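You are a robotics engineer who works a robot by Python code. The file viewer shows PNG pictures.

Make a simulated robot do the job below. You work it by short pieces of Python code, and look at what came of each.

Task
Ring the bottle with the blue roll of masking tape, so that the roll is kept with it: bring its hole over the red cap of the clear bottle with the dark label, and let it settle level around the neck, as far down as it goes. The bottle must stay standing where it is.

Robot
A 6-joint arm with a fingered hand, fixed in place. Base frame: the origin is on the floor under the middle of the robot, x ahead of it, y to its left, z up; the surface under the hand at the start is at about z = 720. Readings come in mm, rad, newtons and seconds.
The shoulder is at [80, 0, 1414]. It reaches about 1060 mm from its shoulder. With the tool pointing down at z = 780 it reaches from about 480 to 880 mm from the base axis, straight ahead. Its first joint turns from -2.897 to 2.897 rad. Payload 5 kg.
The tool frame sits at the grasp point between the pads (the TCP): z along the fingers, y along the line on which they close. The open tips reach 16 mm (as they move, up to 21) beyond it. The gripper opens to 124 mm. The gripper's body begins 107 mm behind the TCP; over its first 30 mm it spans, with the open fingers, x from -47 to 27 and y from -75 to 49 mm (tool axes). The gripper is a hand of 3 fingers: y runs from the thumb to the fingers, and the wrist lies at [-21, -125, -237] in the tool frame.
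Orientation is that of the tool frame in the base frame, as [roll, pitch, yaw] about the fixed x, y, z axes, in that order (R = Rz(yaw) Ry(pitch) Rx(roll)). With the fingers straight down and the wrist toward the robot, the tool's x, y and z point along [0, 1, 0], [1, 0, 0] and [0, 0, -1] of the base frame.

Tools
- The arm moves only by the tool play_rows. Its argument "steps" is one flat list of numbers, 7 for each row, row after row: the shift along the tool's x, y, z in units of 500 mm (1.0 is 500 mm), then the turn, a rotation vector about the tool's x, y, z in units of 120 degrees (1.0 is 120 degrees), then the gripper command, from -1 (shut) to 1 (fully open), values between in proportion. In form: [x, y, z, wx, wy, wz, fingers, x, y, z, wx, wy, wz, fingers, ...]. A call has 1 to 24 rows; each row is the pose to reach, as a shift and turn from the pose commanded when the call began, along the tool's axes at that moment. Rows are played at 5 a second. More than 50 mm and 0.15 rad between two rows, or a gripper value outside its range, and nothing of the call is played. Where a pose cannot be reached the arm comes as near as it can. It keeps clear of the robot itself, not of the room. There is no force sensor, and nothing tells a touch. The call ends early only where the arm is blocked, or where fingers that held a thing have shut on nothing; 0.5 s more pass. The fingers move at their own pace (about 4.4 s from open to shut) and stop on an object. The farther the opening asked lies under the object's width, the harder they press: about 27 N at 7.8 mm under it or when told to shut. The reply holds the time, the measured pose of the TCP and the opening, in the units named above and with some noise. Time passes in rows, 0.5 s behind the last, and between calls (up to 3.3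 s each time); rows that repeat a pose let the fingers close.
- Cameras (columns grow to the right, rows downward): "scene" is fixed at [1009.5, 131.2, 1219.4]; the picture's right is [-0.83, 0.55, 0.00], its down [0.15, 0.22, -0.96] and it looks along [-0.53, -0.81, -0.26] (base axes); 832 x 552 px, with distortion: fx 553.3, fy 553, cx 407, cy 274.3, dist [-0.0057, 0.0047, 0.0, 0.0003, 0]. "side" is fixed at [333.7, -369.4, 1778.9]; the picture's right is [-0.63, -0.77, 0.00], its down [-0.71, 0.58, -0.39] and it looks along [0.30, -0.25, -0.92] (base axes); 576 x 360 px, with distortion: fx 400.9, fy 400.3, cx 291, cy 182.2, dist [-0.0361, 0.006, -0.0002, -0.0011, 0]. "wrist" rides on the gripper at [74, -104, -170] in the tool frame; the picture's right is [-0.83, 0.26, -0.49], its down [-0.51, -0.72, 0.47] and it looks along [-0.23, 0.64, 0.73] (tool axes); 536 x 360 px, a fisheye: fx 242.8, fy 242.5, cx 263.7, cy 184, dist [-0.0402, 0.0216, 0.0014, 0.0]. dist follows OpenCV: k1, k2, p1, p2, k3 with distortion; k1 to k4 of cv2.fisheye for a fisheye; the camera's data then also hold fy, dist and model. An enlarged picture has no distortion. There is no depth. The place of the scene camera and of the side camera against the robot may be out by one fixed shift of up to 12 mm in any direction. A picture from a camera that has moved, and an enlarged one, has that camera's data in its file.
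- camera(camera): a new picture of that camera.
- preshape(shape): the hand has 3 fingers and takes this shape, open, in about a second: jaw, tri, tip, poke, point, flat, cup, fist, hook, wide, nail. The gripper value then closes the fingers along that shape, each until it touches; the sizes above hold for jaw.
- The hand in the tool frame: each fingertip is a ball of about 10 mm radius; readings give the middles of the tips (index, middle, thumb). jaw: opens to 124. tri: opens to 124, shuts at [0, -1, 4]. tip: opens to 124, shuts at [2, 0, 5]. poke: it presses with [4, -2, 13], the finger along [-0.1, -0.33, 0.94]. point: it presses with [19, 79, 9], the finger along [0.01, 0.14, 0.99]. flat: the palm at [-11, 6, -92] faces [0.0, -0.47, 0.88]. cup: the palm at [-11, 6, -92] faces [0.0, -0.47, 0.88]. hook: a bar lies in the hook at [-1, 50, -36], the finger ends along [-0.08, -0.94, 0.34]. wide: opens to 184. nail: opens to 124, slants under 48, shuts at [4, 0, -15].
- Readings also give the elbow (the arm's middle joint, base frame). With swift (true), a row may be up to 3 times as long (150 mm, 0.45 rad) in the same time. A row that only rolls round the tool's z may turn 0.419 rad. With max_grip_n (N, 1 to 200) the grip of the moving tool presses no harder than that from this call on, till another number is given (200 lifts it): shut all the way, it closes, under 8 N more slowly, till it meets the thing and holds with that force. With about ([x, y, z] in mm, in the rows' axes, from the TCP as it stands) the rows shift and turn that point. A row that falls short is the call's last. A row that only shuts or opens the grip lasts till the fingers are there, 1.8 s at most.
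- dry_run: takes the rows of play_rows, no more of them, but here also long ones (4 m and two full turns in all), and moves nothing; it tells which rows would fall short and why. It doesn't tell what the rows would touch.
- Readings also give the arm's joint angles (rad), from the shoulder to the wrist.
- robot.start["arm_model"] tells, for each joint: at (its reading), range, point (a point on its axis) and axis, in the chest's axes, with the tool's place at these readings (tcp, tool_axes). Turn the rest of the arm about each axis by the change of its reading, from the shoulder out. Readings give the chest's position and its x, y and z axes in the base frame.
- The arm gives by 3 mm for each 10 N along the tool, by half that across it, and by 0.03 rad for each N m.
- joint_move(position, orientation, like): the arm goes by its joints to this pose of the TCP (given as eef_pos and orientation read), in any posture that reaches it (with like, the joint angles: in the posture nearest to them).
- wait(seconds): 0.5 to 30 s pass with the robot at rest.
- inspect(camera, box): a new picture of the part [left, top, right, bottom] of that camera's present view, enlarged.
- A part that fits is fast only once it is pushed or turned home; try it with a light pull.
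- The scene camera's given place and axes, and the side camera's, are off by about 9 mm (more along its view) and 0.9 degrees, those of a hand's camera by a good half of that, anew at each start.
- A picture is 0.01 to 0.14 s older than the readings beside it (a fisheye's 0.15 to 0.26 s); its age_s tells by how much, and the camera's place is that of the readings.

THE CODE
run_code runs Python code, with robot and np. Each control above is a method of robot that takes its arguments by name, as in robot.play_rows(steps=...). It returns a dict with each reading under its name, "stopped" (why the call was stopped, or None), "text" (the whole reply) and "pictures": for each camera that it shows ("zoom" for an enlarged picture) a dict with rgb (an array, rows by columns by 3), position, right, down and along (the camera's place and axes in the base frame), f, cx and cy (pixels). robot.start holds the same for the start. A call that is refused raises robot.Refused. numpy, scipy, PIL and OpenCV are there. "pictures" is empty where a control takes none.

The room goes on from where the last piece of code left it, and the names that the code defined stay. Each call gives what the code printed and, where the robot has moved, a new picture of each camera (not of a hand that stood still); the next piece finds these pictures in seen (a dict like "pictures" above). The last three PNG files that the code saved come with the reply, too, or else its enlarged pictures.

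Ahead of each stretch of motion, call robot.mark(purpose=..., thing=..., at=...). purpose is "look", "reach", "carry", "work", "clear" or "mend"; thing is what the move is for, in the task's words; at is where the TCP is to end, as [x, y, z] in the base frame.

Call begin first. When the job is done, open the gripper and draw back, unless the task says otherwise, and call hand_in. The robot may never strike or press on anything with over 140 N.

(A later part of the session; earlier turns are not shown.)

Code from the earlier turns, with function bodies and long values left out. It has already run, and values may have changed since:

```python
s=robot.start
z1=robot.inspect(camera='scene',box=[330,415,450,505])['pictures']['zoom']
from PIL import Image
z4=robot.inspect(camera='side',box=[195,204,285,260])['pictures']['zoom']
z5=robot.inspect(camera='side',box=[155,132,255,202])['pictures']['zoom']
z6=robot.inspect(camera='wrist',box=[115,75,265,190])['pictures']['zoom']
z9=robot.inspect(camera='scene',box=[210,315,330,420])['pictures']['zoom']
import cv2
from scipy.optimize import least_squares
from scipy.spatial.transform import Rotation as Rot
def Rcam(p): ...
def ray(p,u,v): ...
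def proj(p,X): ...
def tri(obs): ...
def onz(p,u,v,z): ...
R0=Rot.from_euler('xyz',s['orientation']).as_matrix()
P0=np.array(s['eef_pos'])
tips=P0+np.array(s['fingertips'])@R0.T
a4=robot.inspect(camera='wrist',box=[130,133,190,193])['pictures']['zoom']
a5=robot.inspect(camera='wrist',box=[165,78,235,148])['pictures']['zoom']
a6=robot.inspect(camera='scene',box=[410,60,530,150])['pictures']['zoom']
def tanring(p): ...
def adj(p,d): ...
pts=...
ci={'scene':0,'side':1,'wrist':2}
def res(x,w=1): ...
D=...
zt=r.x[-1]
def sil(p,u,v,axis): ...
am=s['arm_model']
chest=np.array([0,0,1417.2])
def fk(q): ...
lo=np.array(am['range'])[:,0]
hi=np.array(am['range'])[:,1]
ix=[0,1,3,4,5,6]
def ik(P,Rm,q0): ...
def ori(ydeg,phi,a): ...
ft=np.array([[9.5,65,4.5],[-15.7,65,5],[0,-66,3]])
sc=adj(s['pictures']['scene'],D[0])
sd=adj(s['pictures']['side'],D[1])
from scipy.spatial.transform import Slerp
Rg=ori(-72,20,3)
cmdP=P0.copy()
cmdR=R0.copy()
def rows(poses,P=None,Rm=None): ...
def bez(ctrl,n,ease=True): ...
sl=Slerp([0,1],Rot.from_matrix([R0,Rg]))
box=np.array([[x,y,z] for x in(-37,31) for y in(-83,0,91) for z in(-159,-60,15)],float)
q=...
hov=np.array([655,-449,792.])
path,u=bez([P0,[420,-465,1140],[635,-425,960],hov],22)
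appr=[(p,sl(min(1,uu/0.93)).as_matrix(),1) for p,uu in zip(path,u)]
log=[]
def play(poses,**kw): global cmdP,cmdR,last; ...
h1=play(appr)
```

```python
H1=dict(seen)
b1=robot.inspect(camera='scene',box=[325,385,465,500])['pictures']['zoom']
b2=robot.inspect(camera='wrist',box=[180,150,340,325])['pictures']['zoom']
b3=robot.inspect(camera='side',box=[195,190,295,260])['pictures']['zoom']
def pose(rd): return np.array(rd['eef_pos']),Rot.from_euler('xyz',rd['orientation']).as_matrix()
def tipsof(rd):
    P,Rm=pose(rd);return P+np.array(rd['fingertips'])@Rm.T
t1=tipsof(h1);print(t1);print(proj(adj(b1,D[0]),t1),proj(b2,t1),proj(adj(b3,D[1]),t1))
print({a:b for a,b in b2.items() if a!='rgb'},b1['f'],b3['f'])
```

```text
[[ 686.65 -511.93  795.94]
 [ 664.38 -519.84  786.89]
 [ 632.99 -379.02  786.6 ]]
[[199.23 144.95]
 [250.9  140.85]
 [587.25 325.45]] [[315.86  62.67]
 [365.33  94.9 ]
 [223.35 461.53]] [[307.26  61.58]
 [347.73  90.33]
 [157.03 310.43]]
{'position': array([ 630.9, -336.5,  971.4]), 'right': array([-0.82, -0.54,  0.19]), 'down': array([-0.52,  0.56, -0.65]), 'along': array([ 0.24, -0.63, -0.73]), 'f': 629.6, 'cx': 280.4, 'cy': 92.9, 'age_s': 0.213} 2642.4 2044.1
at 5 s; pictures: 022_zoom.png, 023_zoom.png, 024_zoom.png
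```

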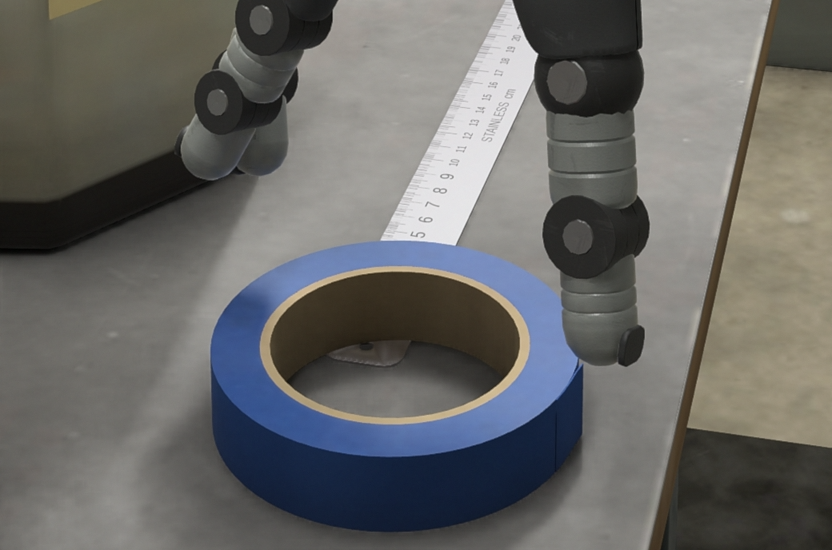

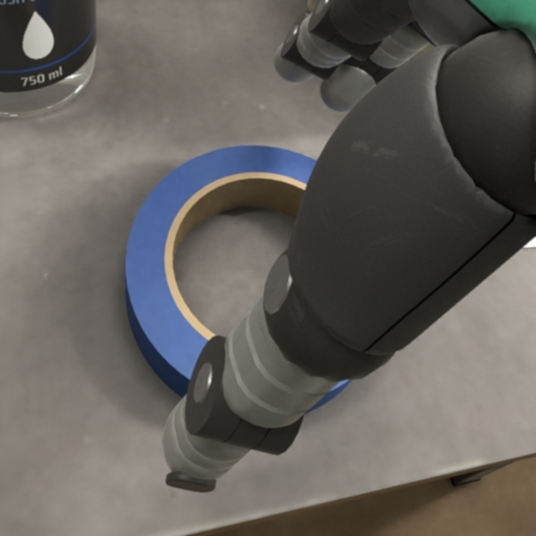

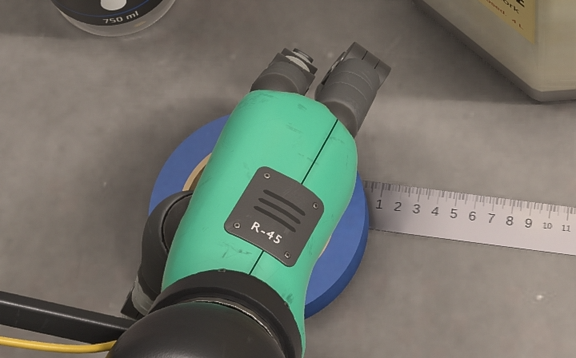

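```python
b4=robot.inspect(camera='wrist',box=[100,0,230,200])['pictures']['zoom']
b5=robot.inspect(camera='wrist',box=[40,170,200,320])['pictures']['zoom']
b6=robot.inspect(camera='side',box=[130,180,230,250])['pictures']['zoom']
for z in (b4,b5,b6): print({a:b for a,b in z.items() if a!='rgb'})
```

```text
{'position': array([ 630.9, -336.5,  971.4]), 'right': array([-0.82, -0.54,  0.19]), 'down': array([-0.52,  0.56, -0.65]), 'along': array([ 0.24, -0.63, -0.73]), 'f': 402.5, 'cx': 519.8, 'cy': 503.6, 'age_s': 0.213}
{'position': array([ 630.9, -336.5,  971.4]), 'right': array([-0.82, -0.54,  0.19]), 'down': array([-0.52,  0.56, -0.65]), 'along': array([ 0.24, -0.63, -0.73]), 'f': 386.3, 'cx': 640.0, 'cy': 89.5, 'age_s': 0.213}
{'position': array([ 333.7, -369.4, 1778.9]), 'right': array([-0.63, -0.77,  0.  ]), 'down': array([-0.71,  0.58, -0.39]), 'along': array([ 0.3 , -0.25, -0.92]), 'f': 2039.3, 'cx': 854.8, 'cy': 10.9, 'age_s': 0.071}
at 5 s; pictures: 025_zoom.png, 026_zoom.png, 027_zoom.png
```

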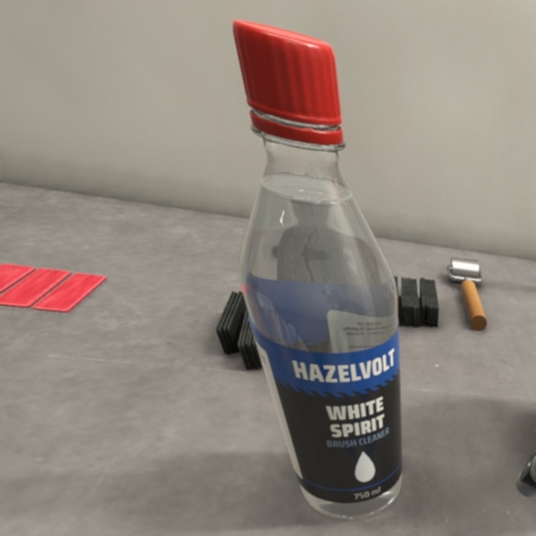

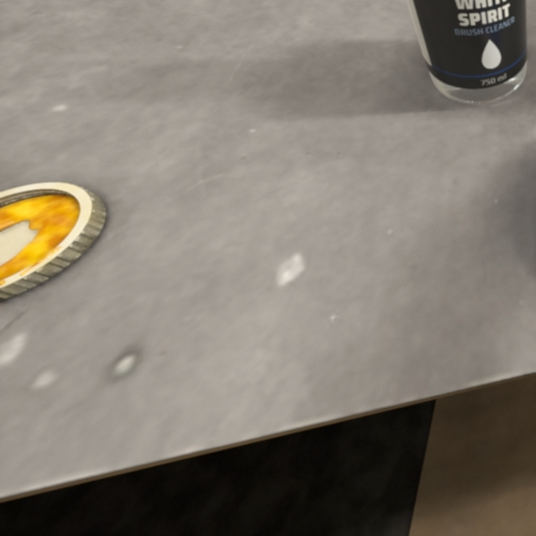

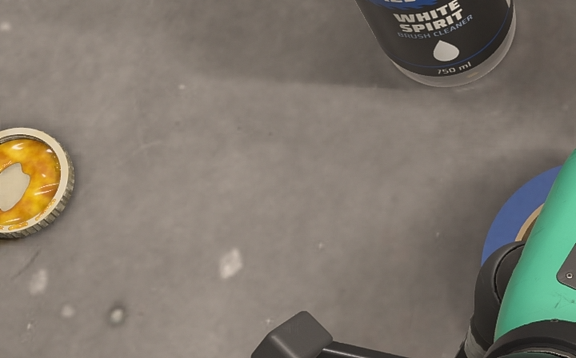

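```python
b7=robot.inspect(camera='wrist',box=[255,145,310,200])['pictures']['zoom']
b8=robot.inspect(camera='wrist',box=[212,265,272,325])['pictures']['zoom']
b9=robot.inspect(camera='scene',box=[335,392,455,468])['pictures']['zoom']
print(proj(b7,t1),proj(b8,t1),proj(adj(b9,D[0]),t1),b7['f'],b8['f'],b9['f'])
for z in (b7,b8,b9): print(10*z['f']/((t1-z['position'])@z['along']))
```

```text
[[ 221.33  269.29]
 [ 378.43  371.66]
 [ -72.48 1536.  ]] [[ 528.35 -640.83]
 [ 655.21 -558.17]
 [ 291.1   382.05]] [[101.31 173.25]
 [176.25 167.31]
 [664.08 435.04]] 1999.5 1614.6 3832.4
[ 78.84  76.93 122.55]
[63.66 62.12 98.96]
[47.85 46.65 52.87]
at 5 s; pictures: 028_zoom.png, 029_zoom.png, 030_zoom.png
```

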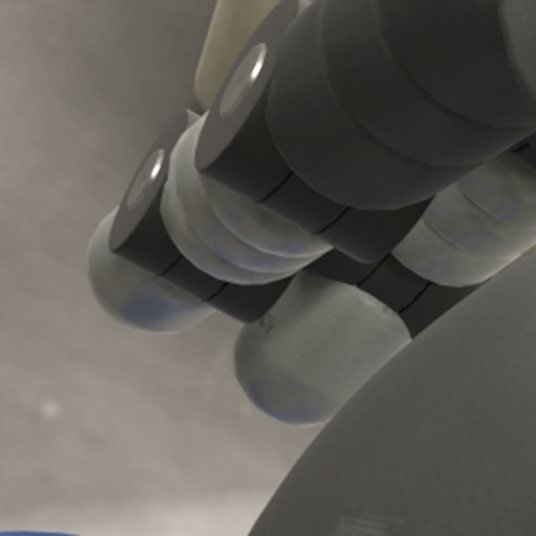

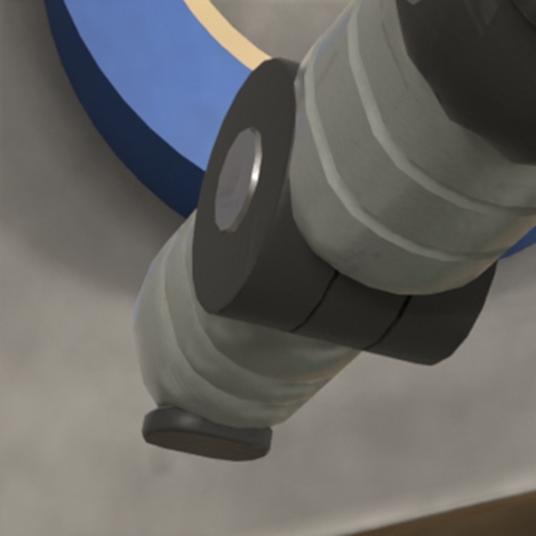

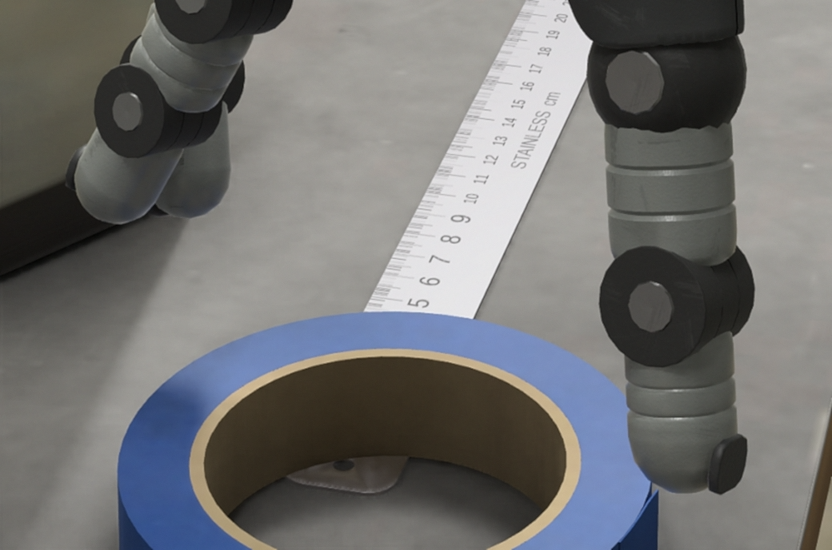

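```python
views={'w0':pose(s),'w1':pose(h1)}
def cam(c,p,D):
    if c=='scene': return adj(p,D[0])
    if c=='side': return adj(p,D[1])
    Rm=views[c][1];return adj(p,np.r_[Rm@D[2,:3],Rm@D[2,3:]]+(D[3] if c=='w0' else 0))
P2={n:[('w0' if c=='wrist' else c,p,u,v) for c,p,u,v in o] for n,o in pts.items()}
P2['wsp']=[('w1',b5,291,269),('side',b6,231,263),('w0',z6,157,251)]
P2['dsp']=[('w1',b5,125,364),('side',b6,118,315),('w0',z6,113,212)]
P2['ssp']=[('w1',b5,332,318),('side',b6,254,297)]
P2['drop']=[('w1',b2,36,11),('w0',a5,194,389),('side',z5,314,284)]
P2['cap'].append(('w1',b4,284,32))
flat={'rA':1,'rB':1,'r5':1,'r29':1,'tc':0,'ws':0,'wsp':0,'dsp':0,'ssp':0}
def blue_tan_edge(p):
    im=cv2.GaussianBlur(p['rgb'].astype(np.float32),(0,0),.8);r_,g_,b_=im[...,0],im[...,1],im[...,2]
    blue=((b_-r_)>45).astype(np.uint8);tan=((r_-b_)>40)&(r_>140)
    k=np.ones((7,7),np.uint8)
    m=(cv2.dilate(blue,k)>0)&(cv2.dilate(tan.astype(np.uint8),k)>0)&(np.abs(b_-r_-12)<14)
    v,u=np.nonzero(m);return np.c_[u,v].astype(float)
E=[(c,p,blue_tan_edge(p)) for c,p in(('scene',z1),('side',z4),('w0',a4),('w1',b2))]
rng=np.random.default_rng(0);E=[(c,p,e[rng.choice(len(e),30,replace=False)]) for c,p,e in E]
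tipobs=[('scene',a6,tips[0],266,480),('scene',a6,tips[1],209,481),('scene',a6,tips[2],614,468),
 ('scene',b9,t1[0],116,182),('scene',b9,t1[1],190,177),('scene',b9,t1[2],681,438),
 ('w1',b7,t1[0],156,264),('w1',b7,t1[1],303,356),('w1',b8,t1[2],236,342)]
N2=list(P2);X0=np.array([tri([(p,u,v) for _,p,u,v in P2[n]])[0] for n in N2])
def res2(x,w):
    D=x[:24].reshape(4,6);C=x[24:27];X=x[27:-5].reshape(-1,3);rc=x[-5:-2];rr=x[-2];zt=x[-1]
    out=list(C/6)
    for i in (0,1):
        e=Rcam(s['pictures'][list(ci)[i]])@(D[i,:3]-C);out+=list(e/5/np.array([1,1,1.8]))+list(D[i,3:]/.01)
    out+=list(D[2,:3]/4)+list(D[2,3:]/.007)+list(D[3,:3]/1.5)+list(D[3,3:]/.003)
    for n,Xi in zip(N2,X):
        for c,p,u,v in P2[n]:
            o,d=ray(cam(c,p,D),u,v);e=np.cross(Xi-o,d);out+=list(e/(1.5 if (n=='cap' and c=='w1') else .6))
        if n in flat: out.append((Xi[2]-zt-flat[n])/.4)
    for c,p,e in E:
        q=cam(c,p,D);out+=[(np.linalg.norm(onz(q,u,v,rc[2])[:2]-rc[:2])-rr)/1. for u,v in e]
    for c,p,T,u,v in tipobs:
        o,d=ray(cam(c,p,D),u,v);out+=list(np.cross(T-o,d)/(1.5 if p is a6 else .7))
    out.append(w*(np.linalg.norm(X[N2.index('r5')]-X[N2.index('r29')])-240)/.7)
    return np.array(out)
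for w in (0,1):
    x0=np.r_[np.zeros(27),X0.ravel(),652,-451,752,41,725]
    r=least_squares(res2,x0,args=(w,),x_scale=np.r_[np.tile([1,1,1,.001,.001,.001],4),np.ones(len(x0)-24)])
    D2=r.x[:24].reshape(4,6);XX=dict(zip(N2,r.x[27:-5].reshape(-1,3)))
    print(D2[:,:3],np.degrees(D2[:,3:]));print('cap',XX['cap'],np.linalg.norm(XX['r5']-XX['r29']));print('roll',r.x[-5:],r.cost,np.sqrt(np.diag(np.linalg.inv(r.jac.T@r.jac)))[-5:])
    print(r.fun[-28:])
```

```text
[[ 10.31  16.98 -10.87]
 [ 10.03   1.71 -12.31]
 [ -1.91  -2.01  -9.58]
 [  0.12   0.01   0.18]] [[-0.3   0.26  0.28]
 [-0.4   0.38 -0.21]
 [ 0.1  -0.25  0.99]
 [-0.19  0.03  0.28]]
cap [ 818.18 -480.19  966.  ] 239.13666531999388
roll [ 652.87 -457.07  747.11   41.2   721.87] 137.34301322248365 [0.4  0.59 0.63 0.13 0.92]
[ 0.34 -0.25 -0.31  0.46 -0.35  0.58  0.06 -0.06  0.28  0.46  0.14 -0.6
  0.69 -0.16 -0.34 -0.54  0.03  0.46 -0.53  0.29 -0.45 -0.74 -0.95  0.75
  0.48  0.37 -0.06 -0.  ]
[[ 10.41  17.24 -10.66]
 [  9.7    1.9  -11.56]
 [ -1.87  -2.1   -9.71]
 [ -0.1   -0.08   0.52]] [[-0.3   0.26  0.28]
 [-0.41  0.38 -0.21]
 [ 0.1  -0.26  0.98]
 [-0.19  0.03  0.28]]
cap [ 818.29 -480.17  966.09] 239.61591755716367
roll [ 652.85 -457.09  747.03   41.23  721.66] 137.68137909651105 [0.4  0.59 0.62 0.13 0.89]
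[ 0.29 -0.21 -0.31  0.4  -0.31  0.58  0.02 -0.02  0.27  0.49  0.1  -0.56
  0.73 -0.2  -0.3  -0.47  0.    0.43 -0.57  0.29 -0.46 -0.78 -0.93  0.73
  0.56  0.44 -0.08 -0.55]
at 5 s; pictures: none, as the robot has not moved
```

```python
print([(i,round(v,1)) for i,v in enumerate(r.fun) if abs(v)>2],len(r.fun))
r=least_squares(res2,r.x,args=(1,),loss='soft_l1',f_scale=1.5,x_scale=np.r_[np.tile([1,1,1,.001,.001,.001],4),np.ones(len(x0)-24)])
D2=r.x[:24].reshape(4,6);XX=dict(zip(N2,r.x[27:-5].reshape(-1,3)));cap=XX['cap'];rc=r.x[-5:-2];zt=r.x[-1]
print(D2[:,:3],np.degrees(D2[:,3:]),cap,r.x[-5:])
def circ(c,rad,n=60,Rm=np.eye(3)):
    t=np.linspace(0,2*np.pi,n,endpoint=False);return np.array(c)+rad*np.c_[np.cos(t),np.sin(t),0*t]@Rm.T
def overlay(c,p,sets,name):
    im=p['rgb'].copy();q=cam(c,p,D2)
    for S in sets:
        for u,v in proj(q,S): cv2.circle(im,(int(round(u)),int(round(v))),1,(0,255,0),-1)
    Image.fromarray(im).save(name)
S=[circ(rc,56),circ(rc,38),circ(rc-[0,0,24],56)]
overlay('w1',b2,S,'o1.png');overlay('scene',z1,S,'o2.png')
overlay('w1',b4,[circ([*cap[:2],z],rr_) for z,rr_ in((cap[2],16),(944,17),(914,23),(872,38),(850,38.3),(745,38.3))],'o3.png')
q=cam('scene',z9,D2)
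for uv in [(311,110),(459,100),(331,240),(456,232),(300,305),(500,295),(270,370),(545,360),(250,420),(566,405),(247,460),(572,450),(248,520),(577,520)]: print(uv,sil(q,*uv,cap))
```

```text
[(17, np.float64(-2.4)), (20, np.float64(2.4)), (100, np.float64(-2.2)), (110, np.float64(-2.3)), (113, np.float64(3.3)), (120, np.float64(9.5)), (123, np.float64(-9.4))] 283
[[ 12.68  16.08  -8.69]
 [  3.51   0.38  -9.88]
 [ -2.22  -2.43 -10.29]
 [  0.11  -0.2    0.37]] [[-0.16  0.27  0.14]
 [-0.25  0.02 -0.37]
 [ 0.15 -0.19  0.9 ]
 [-0.1  -0.    0.05]] [ 818.9  -480.98  966.46] [ 653.23 -456.74  747.28   41.17  721.38]
(311, 110) (17.1, 963.1)
(459, 100) (16.6, 962.2)
(331, 240) (14.8, 930.0)
(456, 232) (14.0, 928.8)
(300, 305) (22.9, 914.5)
(500, 295) (23.3, 911.5)
(270, 370) (30.9, 899.0)
(545, 360) (33.1, 893.5)
(250, 420) (36.3, 886.9)
(566, 405) (37.5, 881.1)
(247, 460) (37.8, 876.7)
(572, 450) (38.4, 868.9)
(248, 520) (38.7, 861.0)
(577, 520) (38.7, 849.8)
at 5 s; pictures: o1.png, o2.png, o3.png
```

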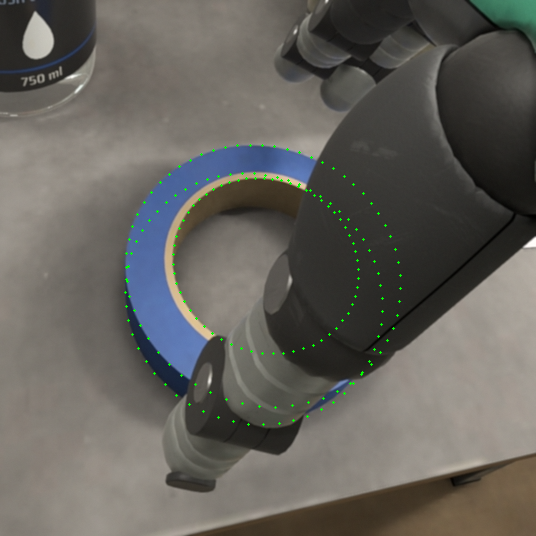

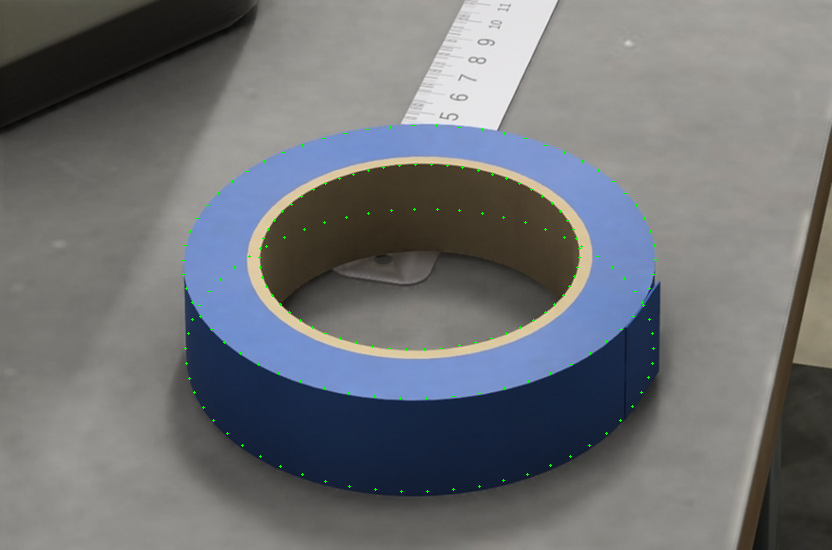

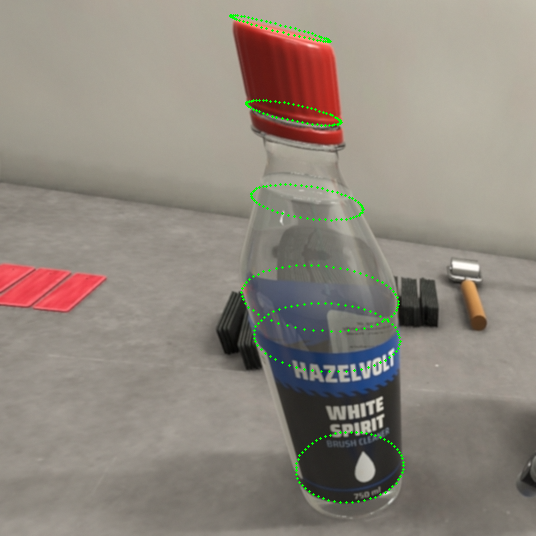

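```python
gp=np.array([653.5,-457.2,740.3])
path,u=bez([cmdP,[653.7,-456.5,781],[653.5,-457.2,772],gp],7)
robot.mark(purpose='reach',thing='blue roll of masking tape',at=[653,-456,741])
h2=play([(p,Rg,1) for p in path]+[(gp,Rg,-1)],max_grip_n=14)
c1=robot.inspect(camera='scene',box=[325,400,465,505])['pictures']['zoom']
c2=robot.inspect(camera='wrist',box=[180,140,350,325])['pictures']['zoom']
print(tipsof(h2))
```

```text
time_s: 8.5
eef_pos: [654.6, -457.4, 739.4]
orientation: [3.086, -0.346, 0.336]
opening: 104.6
shape: jaw
fingertips: [[9.4, 62.1, 5.0], [-16.0, 63.0, 4.9], [0.4, -62.6, 3.7]]
joint angles: [0.689, 0.435, 0.0, 0.948, -0.192, -0.628, 0.784]
elbow: [240.3, -135.5, 1054.2]
joints allow a turn about the tool's z of: [1.047, -0.349]
chest position: [0.2, -0.2, 1417.2]
chest axes: [[1.0, 0.0, 0.0], [0.0, 1.0, 0.0001], [0.0, -0.0001, 1.0]]
stopped None pos err [ 1.1 -0.2 -0.9] rot err deg [-0.04  0.14  0.16]
[[ 683.98 -513.11  741.14]
 [ 661.67 -521.85  732.66]
 [ 636.71 -397.66  732.79]]
at 9 s; pictures: scene, wrist, side, 032_zoom.png, 033_zoom.png
```

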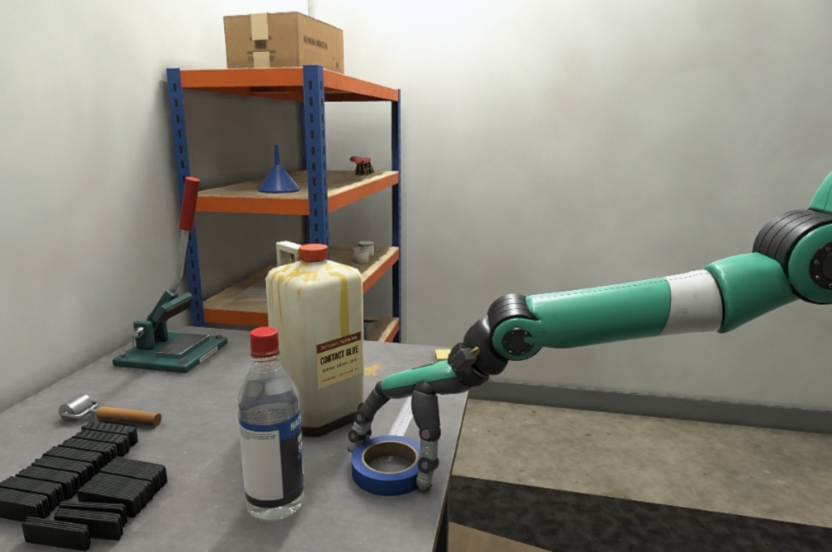

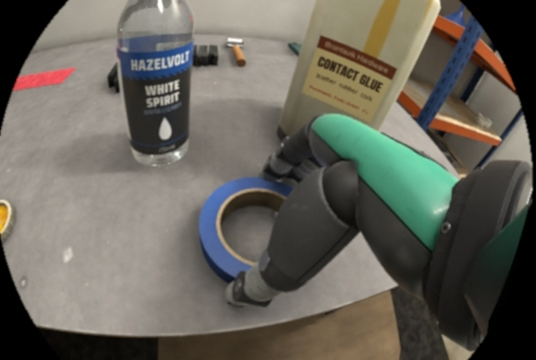

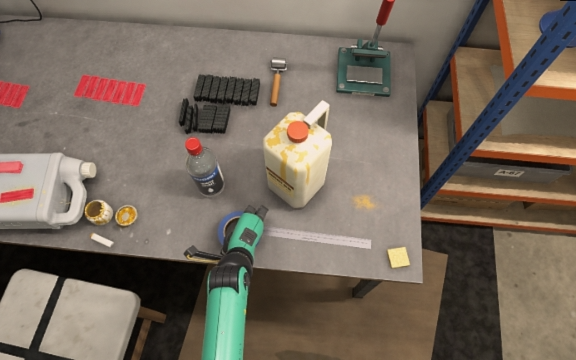

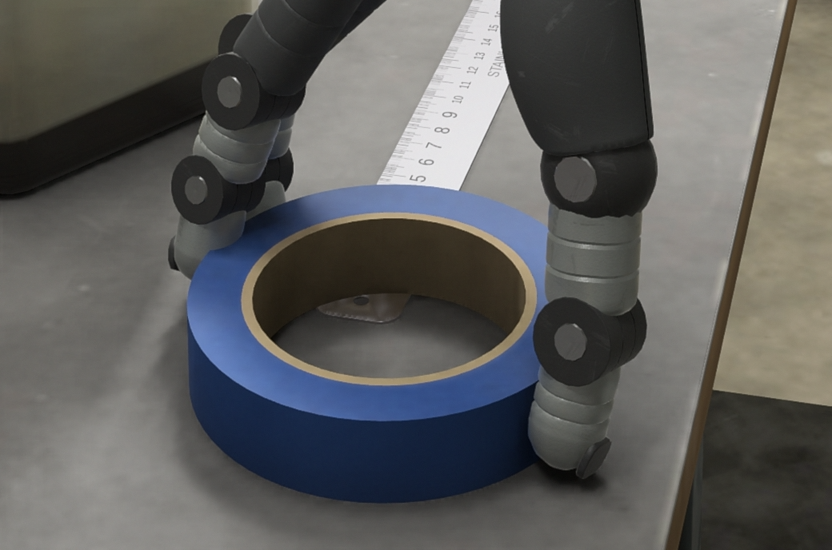

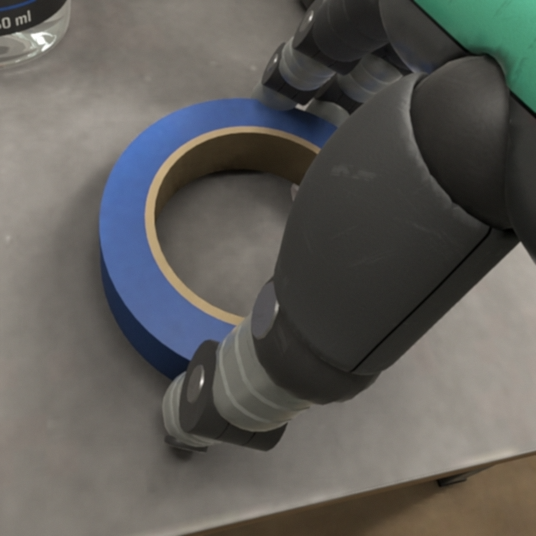

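```python
views['w2']=pose(h2)
def fitroll(obs,c0,rr=41.17,verbose=True):
    Es=[]
    for c,p in obs:
        e=blue_tan_edge(p);e=e[::max(1,len(e)//120)];q=cam(c,p,D2)
        rs=[ray(q,u,v) for u,v in e];Es.append((rs[0][0],np.array([d for o,d in rs])))
    def f(x):
        n=np.array([x[3],x[4],1]);n/=np.linalg.norm(n);out=[]
        for o,d in Es:
            t=((x[:3]-o)@n)/(d@n);out+=list(np.linalg.norm(o+t[:,None]*d-x[:3],axis=1)-rr)
        return np.array(out)
    rr_=least_squares(f,np.r_[c0,0,0],loss='soft_l1',f_scale=.5,x_scale=[1,1,1,.02,.02])
    rr_=least_squares(f,rr_.x,loss='cauchy',f_scale=.5,x_scale=[1,1,1,.02,.02])
    if verbose: print([c for c,p in obs],'top centre',rr_.x[:3],'tilt deg',np.degrees(rr_.x[3:]),'med',np.median(abs(rr_.fun)).round(2),len(rr_.fun))
    return rr_.x
x2=fitroll([('scene',c1),('w2',c2)],rc);fitroll([('scene',c1)],rc);fitroll([('w2',c2)],rc)
print('top centre - tcp',x2[:3]-pose(h2)[0])
c3=robot.inspect(camera='scene',box=[325,345,485,505])['pictures']['zoom']
ct=x2[:3]+[0,0,-25+92]
overlay('scene',c3,[circ(ct,17),circ(ct-[0,0,25],17)],'o1.png')
overlay('w2',seen['wrist'],[circ(ct,17,20),circ(ct-[0,0,25],17,20)],'o2.png')
print((circ(ct,17,8)-pose(h2)[0])@pose(h2)[1])
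```

```text
['scene', 'w2'] top centre [ 654.1  -457.15  747.52] tilt deg [0.22 0.33] med 0.11 276
['scene'] top centre [ 653.12 -459.01  746.2 ] tilt deg [0.15 0.55] med 0.08 144
['w2'] top centre [ 653.91 -456.83  747.81] tilt deg [ 0.11 -0.11] med 0.07 132
top centre - tcp [-0.5   0.25  8.12]
[[ 40.21   8.83 -64.97]
 [ 39.51  -4.13 -65.94]
 [ 30.38 -12.6  -69.71]
 [ 18.16 -11.62 -74.07]
 [ 10.01  -1.76 -76.46]
 [ 10.71  11.2  -75.49]
 [ 19.84  19.66 -71.72]
 [ 32.06  18.68 -67.37]]
at 9 s; pictures: o1.png, o2.png
```

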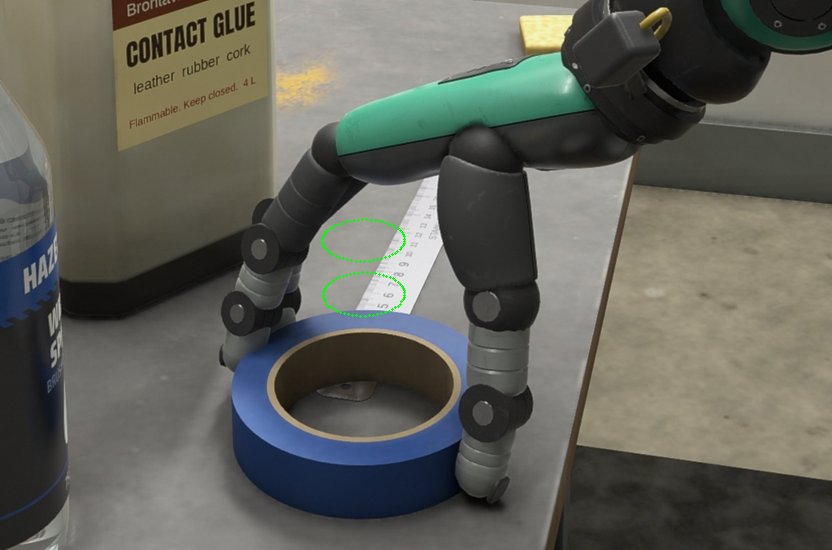

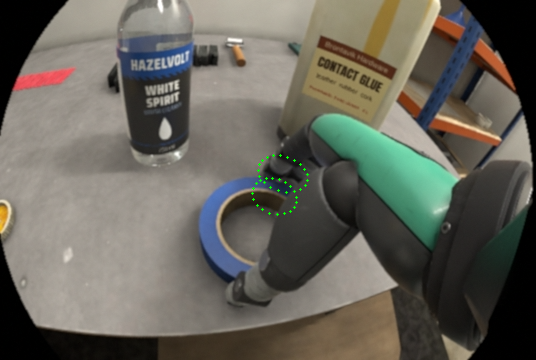

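```python
ab=np.array([819,-481,1003.])
path,u=bez([gp,gp+[0,0,170],[645,-456,1050],[770,-474,1050],ab],20)
def clear(p):
    d=np.linalg.norm(p[:2]-cap[:2])-56;zb=p[2]-18
    return min(np.hypot(max(0,d-39),max(0,zb-890)),np.hypot(max(0,d-25),max(0,zb-915)),np.hypot(max(0,d-18),max(0,zb-967)))
cl=[round(clear(p)) for p in path];print(cl,np.linalg.norm(np.diff(path,axis=0),axis=1).max())
assert min(cl)>=17
robot.mark(purpose='carry',thing='blue roll of masking tape',at=[819,-481,893])
h3=play([(p,Rg,-1) for p in path])
views['w3']=pose(h3)
d1=robot.inspect(camera='scene',box=[200,265,340,400])['pictures']['zoom']
d2=robot.inspect(camera='wrist',box=[180,140,350,325])['pictures']['zoom']
d3=robot.inspect(camera='side',box=[145,105,255,205])['pictures']['zoom']
c0=pose(h3)[0]+[0,0,8]
x3=fitroll([('scene',d1),('w3',d2)],c0);fitroll([('scene',d1)],c0);fitroll([('w3',d2)],c0)
```

```text
[72, 72, 72, 72, 72, 72, 71, 69, 65, 68, 69, 55, 44, 41, 42, 38, 32, 25, 20, 18] 30.403061929081847
time_s: 12.8
eef_pos: [821.6, -480.2, 1003.2]
orientation: [3.086, -0.344, 0.338]
opening: 103.5
shape: jaw
fingertips: [[7.2, 60.6, 5.1], [-15.5, 61.1, 5.2], [0.4, -62.6, 3.7]]
joint angles: [0.565, 0.876, 0.0, 0.887, -0.23, -1.026, 0.838]
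elbow: [370.6, -183.9, 1180.1]
joints allow a turn about the tool's z of: [0.524, -1.222]
chest position: [0.4, -0.3, 1417.2]
chest axes: [[1.0, 0.0, -0.0001], [0.0, 1.0, 0.0001], [0.0001, -0.0001, 1.0]]
stopped None pos err [2.6 0.8 0.2] rot err deg [-0.08  0.25  0.28]
['scene', 'w3'] top centre [ 819.53 -480.96 1012.25] tilt deg [0.66 2.78] med 0.44 304
['scene'] top centre [1028.28  130.71 1247.9 ] tilt deg [-172.88   64.93] med 0.0 157
['w3'] top centre [ 820.18 -481.51 1010.28] tilt deg [-1.33  0.56] med 0.08 147
at 13 s; pictures: scene, wrist, side, 037_zoom.png, 038_zoom.png, 039_zoom.png
```

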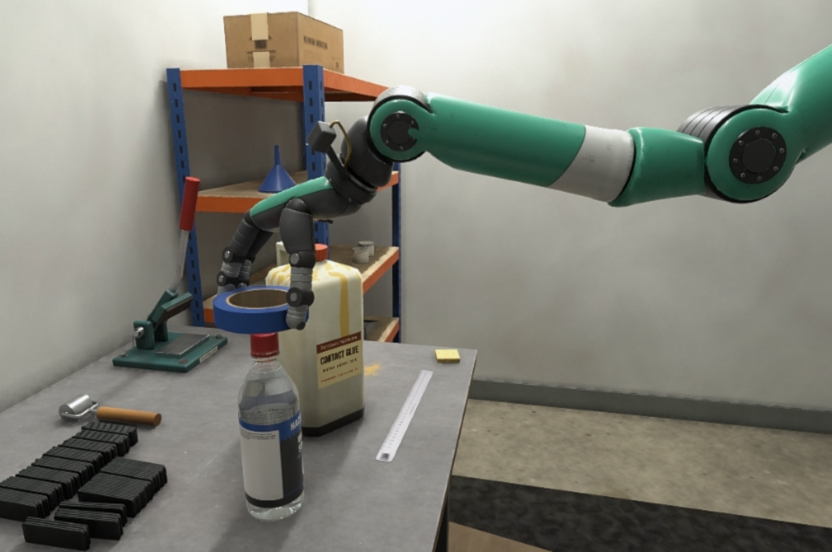

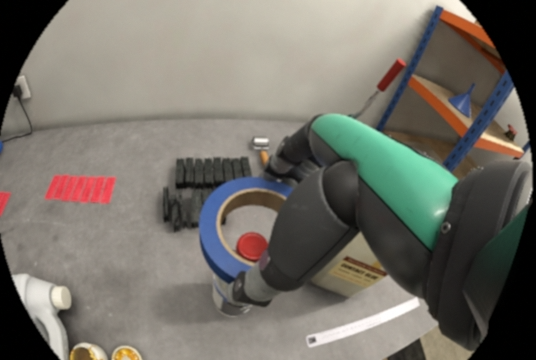

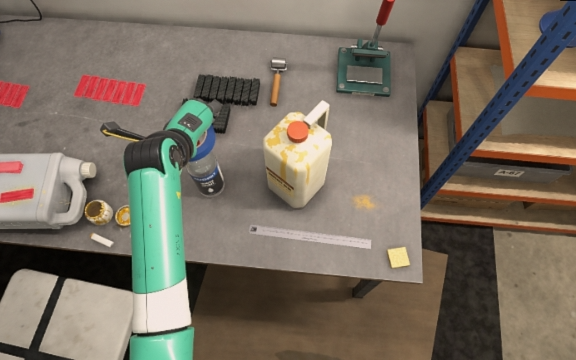

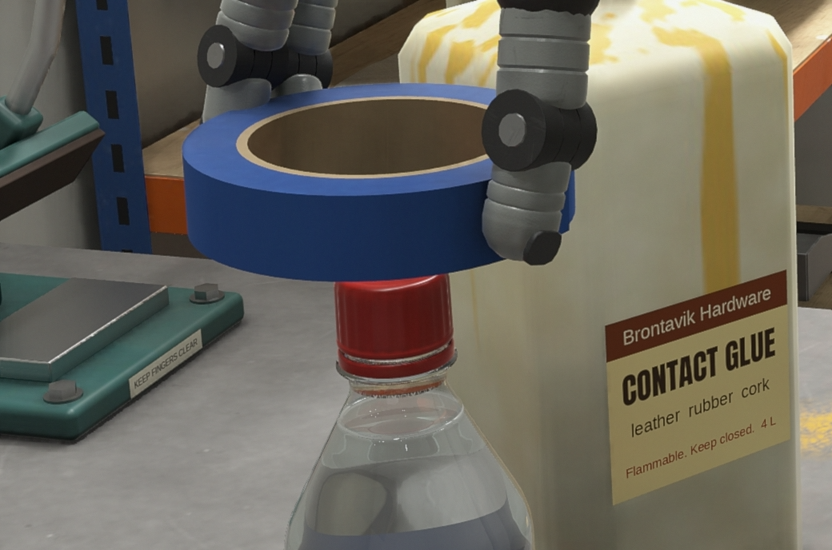

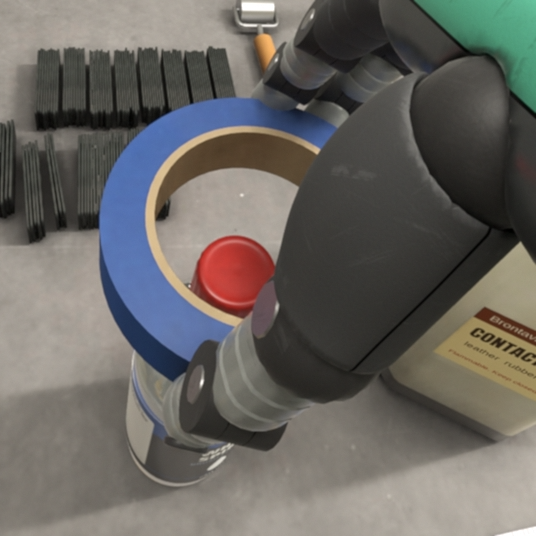

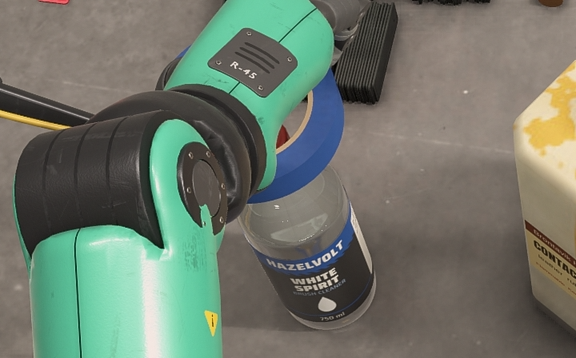

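```python
qw=cam('w3',d2,D2);qs=cam('scene',d1,D2)
capw,e=tri([(qw,237,271),(cam('scene',z9,D2),385,88)]);print('cap',capw,e,onz(qw,237,271,966))
def ringpts(p):
    e=blue_tan_edge(p);return e
man=np.array([[236,146],[250,128],[300,106],[380,96],[440,98],[480,105],[260,166],[310,176],[360,178],[420,175],[470,166]],float)
print([np.linalg.norm(onz(qs,u,v,1011)[:2]-[820.2,-481.5]).round(1) for u,v in man])
print('roll',tri([(qw,*proj(qw,[820.18,-481.51,1010.28])[0]),(qs,379,135)]))
c=np.array([820.2,-481.5,1010.5])
S=[circ(c,56),circ(c,41.2),circ(c-[0,0,25],56),circ(cap,15)]
overlay('scene',d1,S,'o1.png');overlay('w3',d2,S,'o2.png')
print(proj(qs,tipsof(h3)))
print([ (np.array(l['eef_pos'])-fk(np.array(l['joint angles']))[0]).round(1) for l in [s]+log])
```

```text
cap [ 820.64 -479.3   967.88] [1.1089149784029126, 1.108914978402708] [ 821.91 -480.88  966.  ]
[np.float64(40.1), np.float64(39.1), np.float64(40.3), np.float64(38.3), np.float64(36.7), np.float64(36.9), np.float64(40.9), np.float64(42.1), np.float64(43.3), np.float64(45.8), np.float64(46.9)]
roll (array([ 820.08, -481.55, 1010.03]), [0.17731910684132032, 0.17731910684128202])
[[231.22 124.75]
 [290.12 131.99]
 [512.23 226.21]]
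[array([-0.8, -1.4,  2.6]), array([-0.8, -0.5,  3. ]), array([-0.1, -0.6,  1.3]), array([ 0.9, -1.2,  1.9])]
at 13 s; pictures: o1.png, o2.png
```

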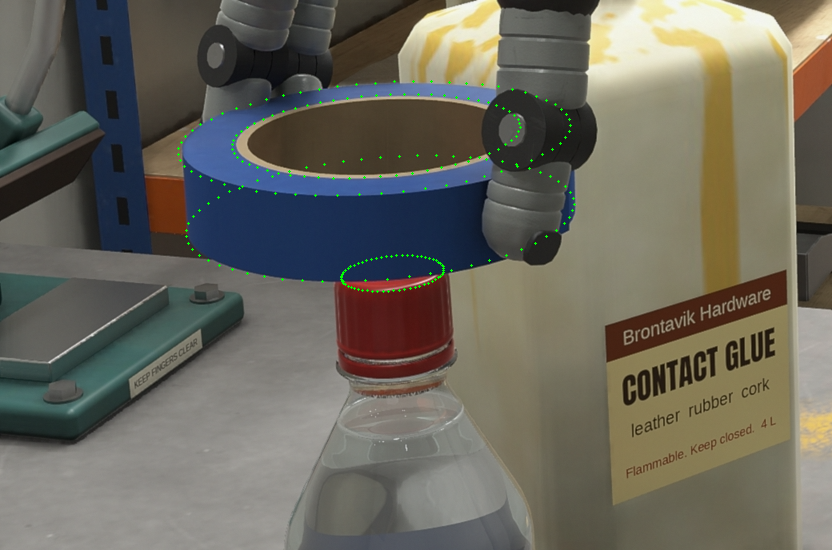

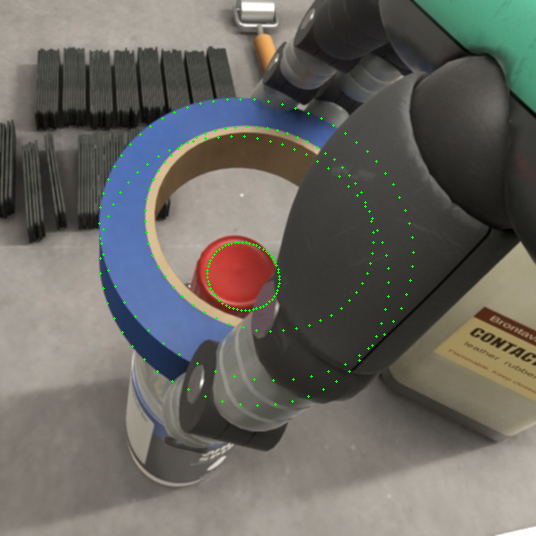

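```python
lw=np.array([819.8,-479.6,911.])
path,u=bez([cmdP,[819.8,-479.6,985],[819.8,-479.6,950],lw],9)
robot.mark(purpose='carry',thing='blue roll of masking tape',at=[821,-479,893])
h4=play([(p,Rg,-1) for p in path])
views['w4']=pose(h4)
e1=robot.inspect(camera='scene',box=[205,300,345,425])['pictures']['zoom']
e2=robot.inspect(camera='wrist',box=[180,140,350,325])['pictures']['zoom']
e3=robot.inspect(camera='side',box=[150,115,250,205])['pictures']['zoom']
c0=pose(h4)[0]+[0,0,8]
x4=fitroll([('w4',e2)],c0)
```

```text
time_s: 15.0
eef_pos: [821.0, -478.6, 908.1]
orientation: [3.086, -0.346, 0.336]
opening: 103.5
shape: jaw
fingertips: [[7.2, 60.6, 5.1], [-14.4, 60.7, 4.5], [0.4, -62.6, 3.7]]
joint angles: [0.564, 0.894, 0.0, 0.599, -0.29, -0.764, 0.93]
elbow: [374.1, -188.2, 1183.9]
joints allow a turn about the tool's z of: [0.175, -0.698]
chest position: [0.3, -0.2, 1417.2]
chest axes: [[1.0, 0.0, -0.0001], [0.0, 1.0, 0.0001], [0.0001, -0.0001, 1.0]]
stopped None pos err [ 1.2  1.  -2.9] rot err deg [-0.04  0.14  0.16]
['w4'] top centre [ 766.14 -397.83 1100.87] tilt deg [ 48.18 -29.61] med 0.0 130
at 15 s; pictures: scene, wrist, side, 042_zoom.png, 043_zoom.png, 044_zoom.png
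```

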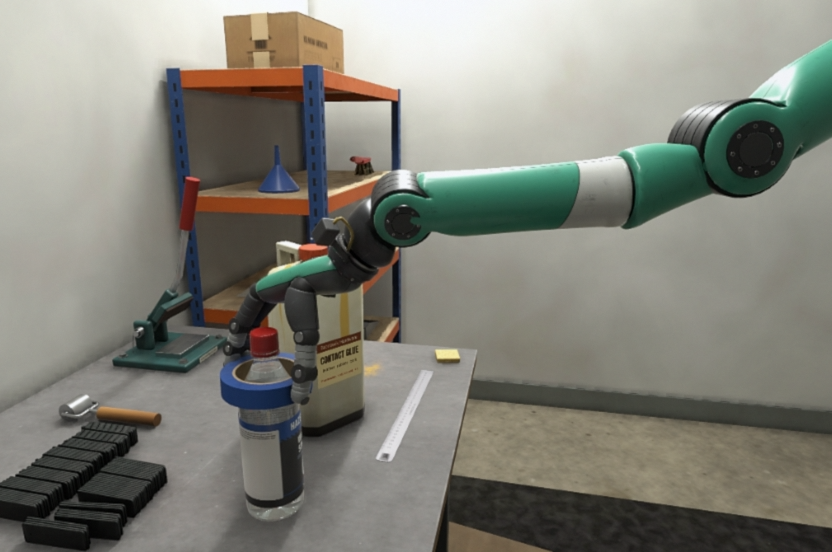

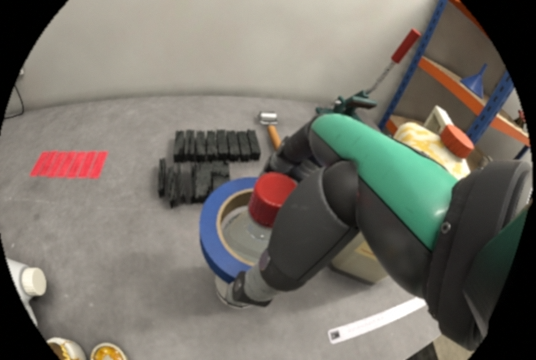

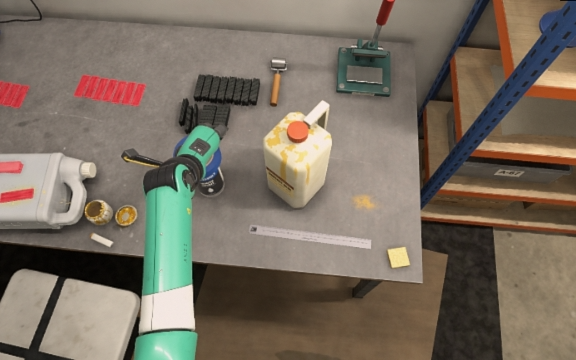

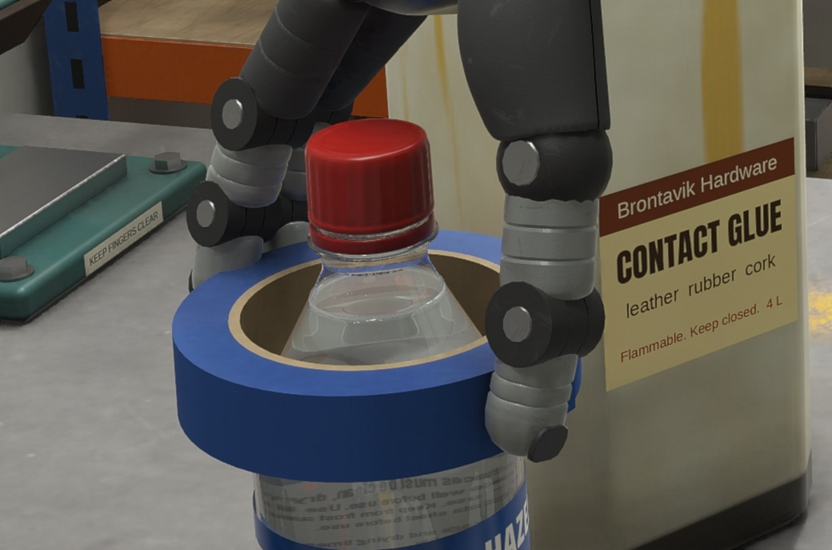

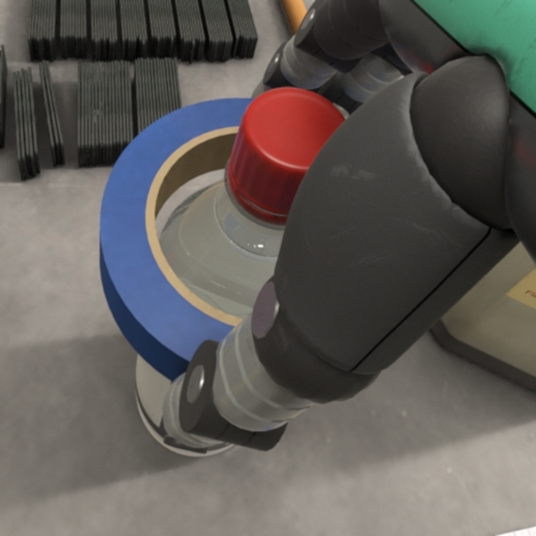

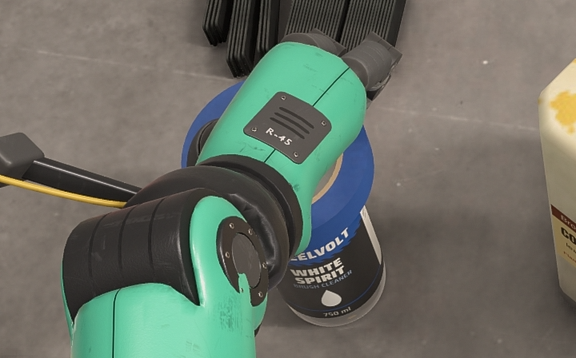

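```python
def fitroll(obs,c0,rr=41.17,gate=10):
    Es=[]
    for c,p in obs:
        e=blue_tan_edge(p);q=cam(c,p,D2);pr=proj(q,circ(c0,rr,400))
        im=p['rgb'].astype(float);red=cv2.dilate((im[...,0]>1.8*im[...,1]+10).astype(np.uint8),np.ones((15,15),np.uint8))
        e=e[(np.linalg.norm(e[:,None]-pr[None],axis=2).min(1)<gate)&(red[e[:,1].astype(int),e[:,0].astype(int)]==0)];e=e[::max(1,len(e)//120)]
        rs=[ray(q,u,v) for u,v in e];Es.append((rs[0][0],np.array([d for o,d in rs])))
    def f(x):
        n=np.array([x[3],x[4],1]);n/=np.linalg.norm(n);out=[]
        for o,d in Es:
            t=((x[:3]-o)@n)/(d@n);out+=list(np.linalg.norm(o+t[:,None]*d-x[:3],axis=1)-rr)
        return np.array(out)
    rr_=least_squares(f,np.r_[c0,0,0],loss='cauchy',f_scale=1,x_scale=[1,1,1,.02,.02])
    print([c for c,p in obs],'top centre',rr_.x[:3],'tilt deg',np.degrees(rr_.x[3:]),'med',np.median(abs(rr_.fun)).round(2),len(rr_.fun))
    return rr_.x
c0=pose(h4)[0]+[-1.4,-1.3,7]
x4=fitroll([('w4',e2),('scene',e1)],c0);fitroll([('w4',e2)],c0);fitroll([('scene',e1)],c0)
qs=cam('scene',e1,D2);qw=cam('w4',e2,D2)
print('cap px expected',proj(qs,onz(cam('scene',z9,D2),385,88,966)))
capn,e=tri([(qs,368,139),(qw,294,128)]);print(capn,e)
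c=x4[:3];S=[circ(c,56),circ(c,41.2),circ(c,38),circ(c-[0,0,25],38),circ(capn,15)]
overlay('scene',e1,S,'o1.png');overlay('w4',e2,S,'o2.png')
```

```text
['w4', 'scene'] top centre [ 820.59 -479.02  917.78] tilt deg [-1.65  0.79] med 0.2 396
['w4'] top centre [ 820.74 -478.84  918.38] tilt deg [-1.09  0.12] med 0.06 228
['scene'] top centre [ 819.3  -480.06  916.88] tilt deg [-1.2   0.37] med 0.09 168
cap px expected [[367.88 139.63]]
[ 820.64 -477.21  968.7 ] [0.5097433677384405, 0.509743367738634]
at 15 s; pictures: o1.png, o2.png
```

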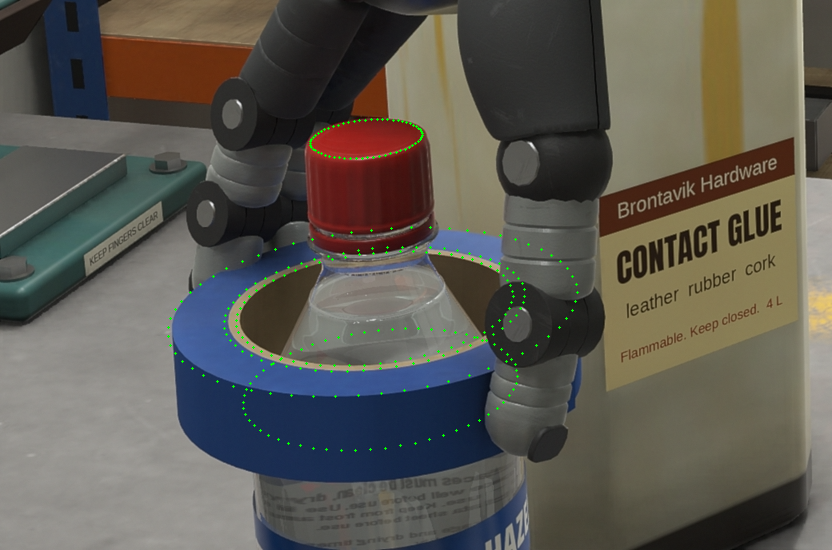

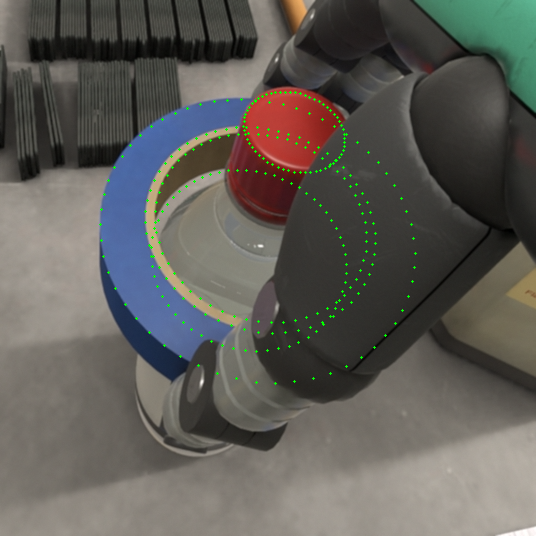

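```python
st=cmdP+[-0.2,1.2,-14]
path,u=bez([cmdP,cmdP+[-0.2,1.2,-4],st],5)
h5=play([(p,Rg,-1) for p in path])
views['w5']=pose(h5)
f1=robot.inspect(camera='scene',box=[205,300,345,425])['pictures']['zoom']
f2=robot.inspect(camera='wrist',box=[180,140,350,325])['pictures']['zoom']
f3=robot.inspect(camera='scene',box=[190,310,360,535])['pictures']['zoom']
c0=x4[:3]+[0,1,-14]
x5=fitroll([('w5',f2),('scene',f1)],c0);fitroll([('w5',f2)],c0);fitroll([('scene',f1)],c0)
```

```text
time_s: 16.4
eef_pos: [819.8, -478.3, 896.7]
orientation: [3.083, -0.346, 0.338]
opening: 103.6
shape: jaw
fingertips: [[7.5, 61.4, 5.0], [-16.4, 62.3, 5.1], [-0.5, -62.5, 4.4]]
joint angles: [0.564, 0.904, 0.0, 0.541, -0.309, -0.719, 0.955]
elbow: [375.3, -188.1, 1189.9]
joints allow a turn about the tool's z of: [0.175, -0.524]
chest position: [0.2, -0.2, 1417.2]
chest axes: [[1.0, 0.0, 0.0], [0.0, 1.0, 0.0001], [0.0, -0.0001, 1.0]]
stopped None pos err [ 0.2  0.1 -0.3] rot err deg [-0.19  0.09  0.22]
['w5', 'scene'] top centre [ 819.65 -478.57  904.85] tilt deg [-0.35  0.94] med 0.1 389
['w5'] top centre [ 819.37 -478.    906.07] tilt deg [0.03 0.31] med 0.07 229
['scene'] top centre [ 818.85 -480.66  903.79] tilt deg [-0.28  1.05] med 0.09 160
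at 16 s; pictures: scene, wrist, side, 047_zoom.png, 048_zoom.png, 049_zoom.png
```

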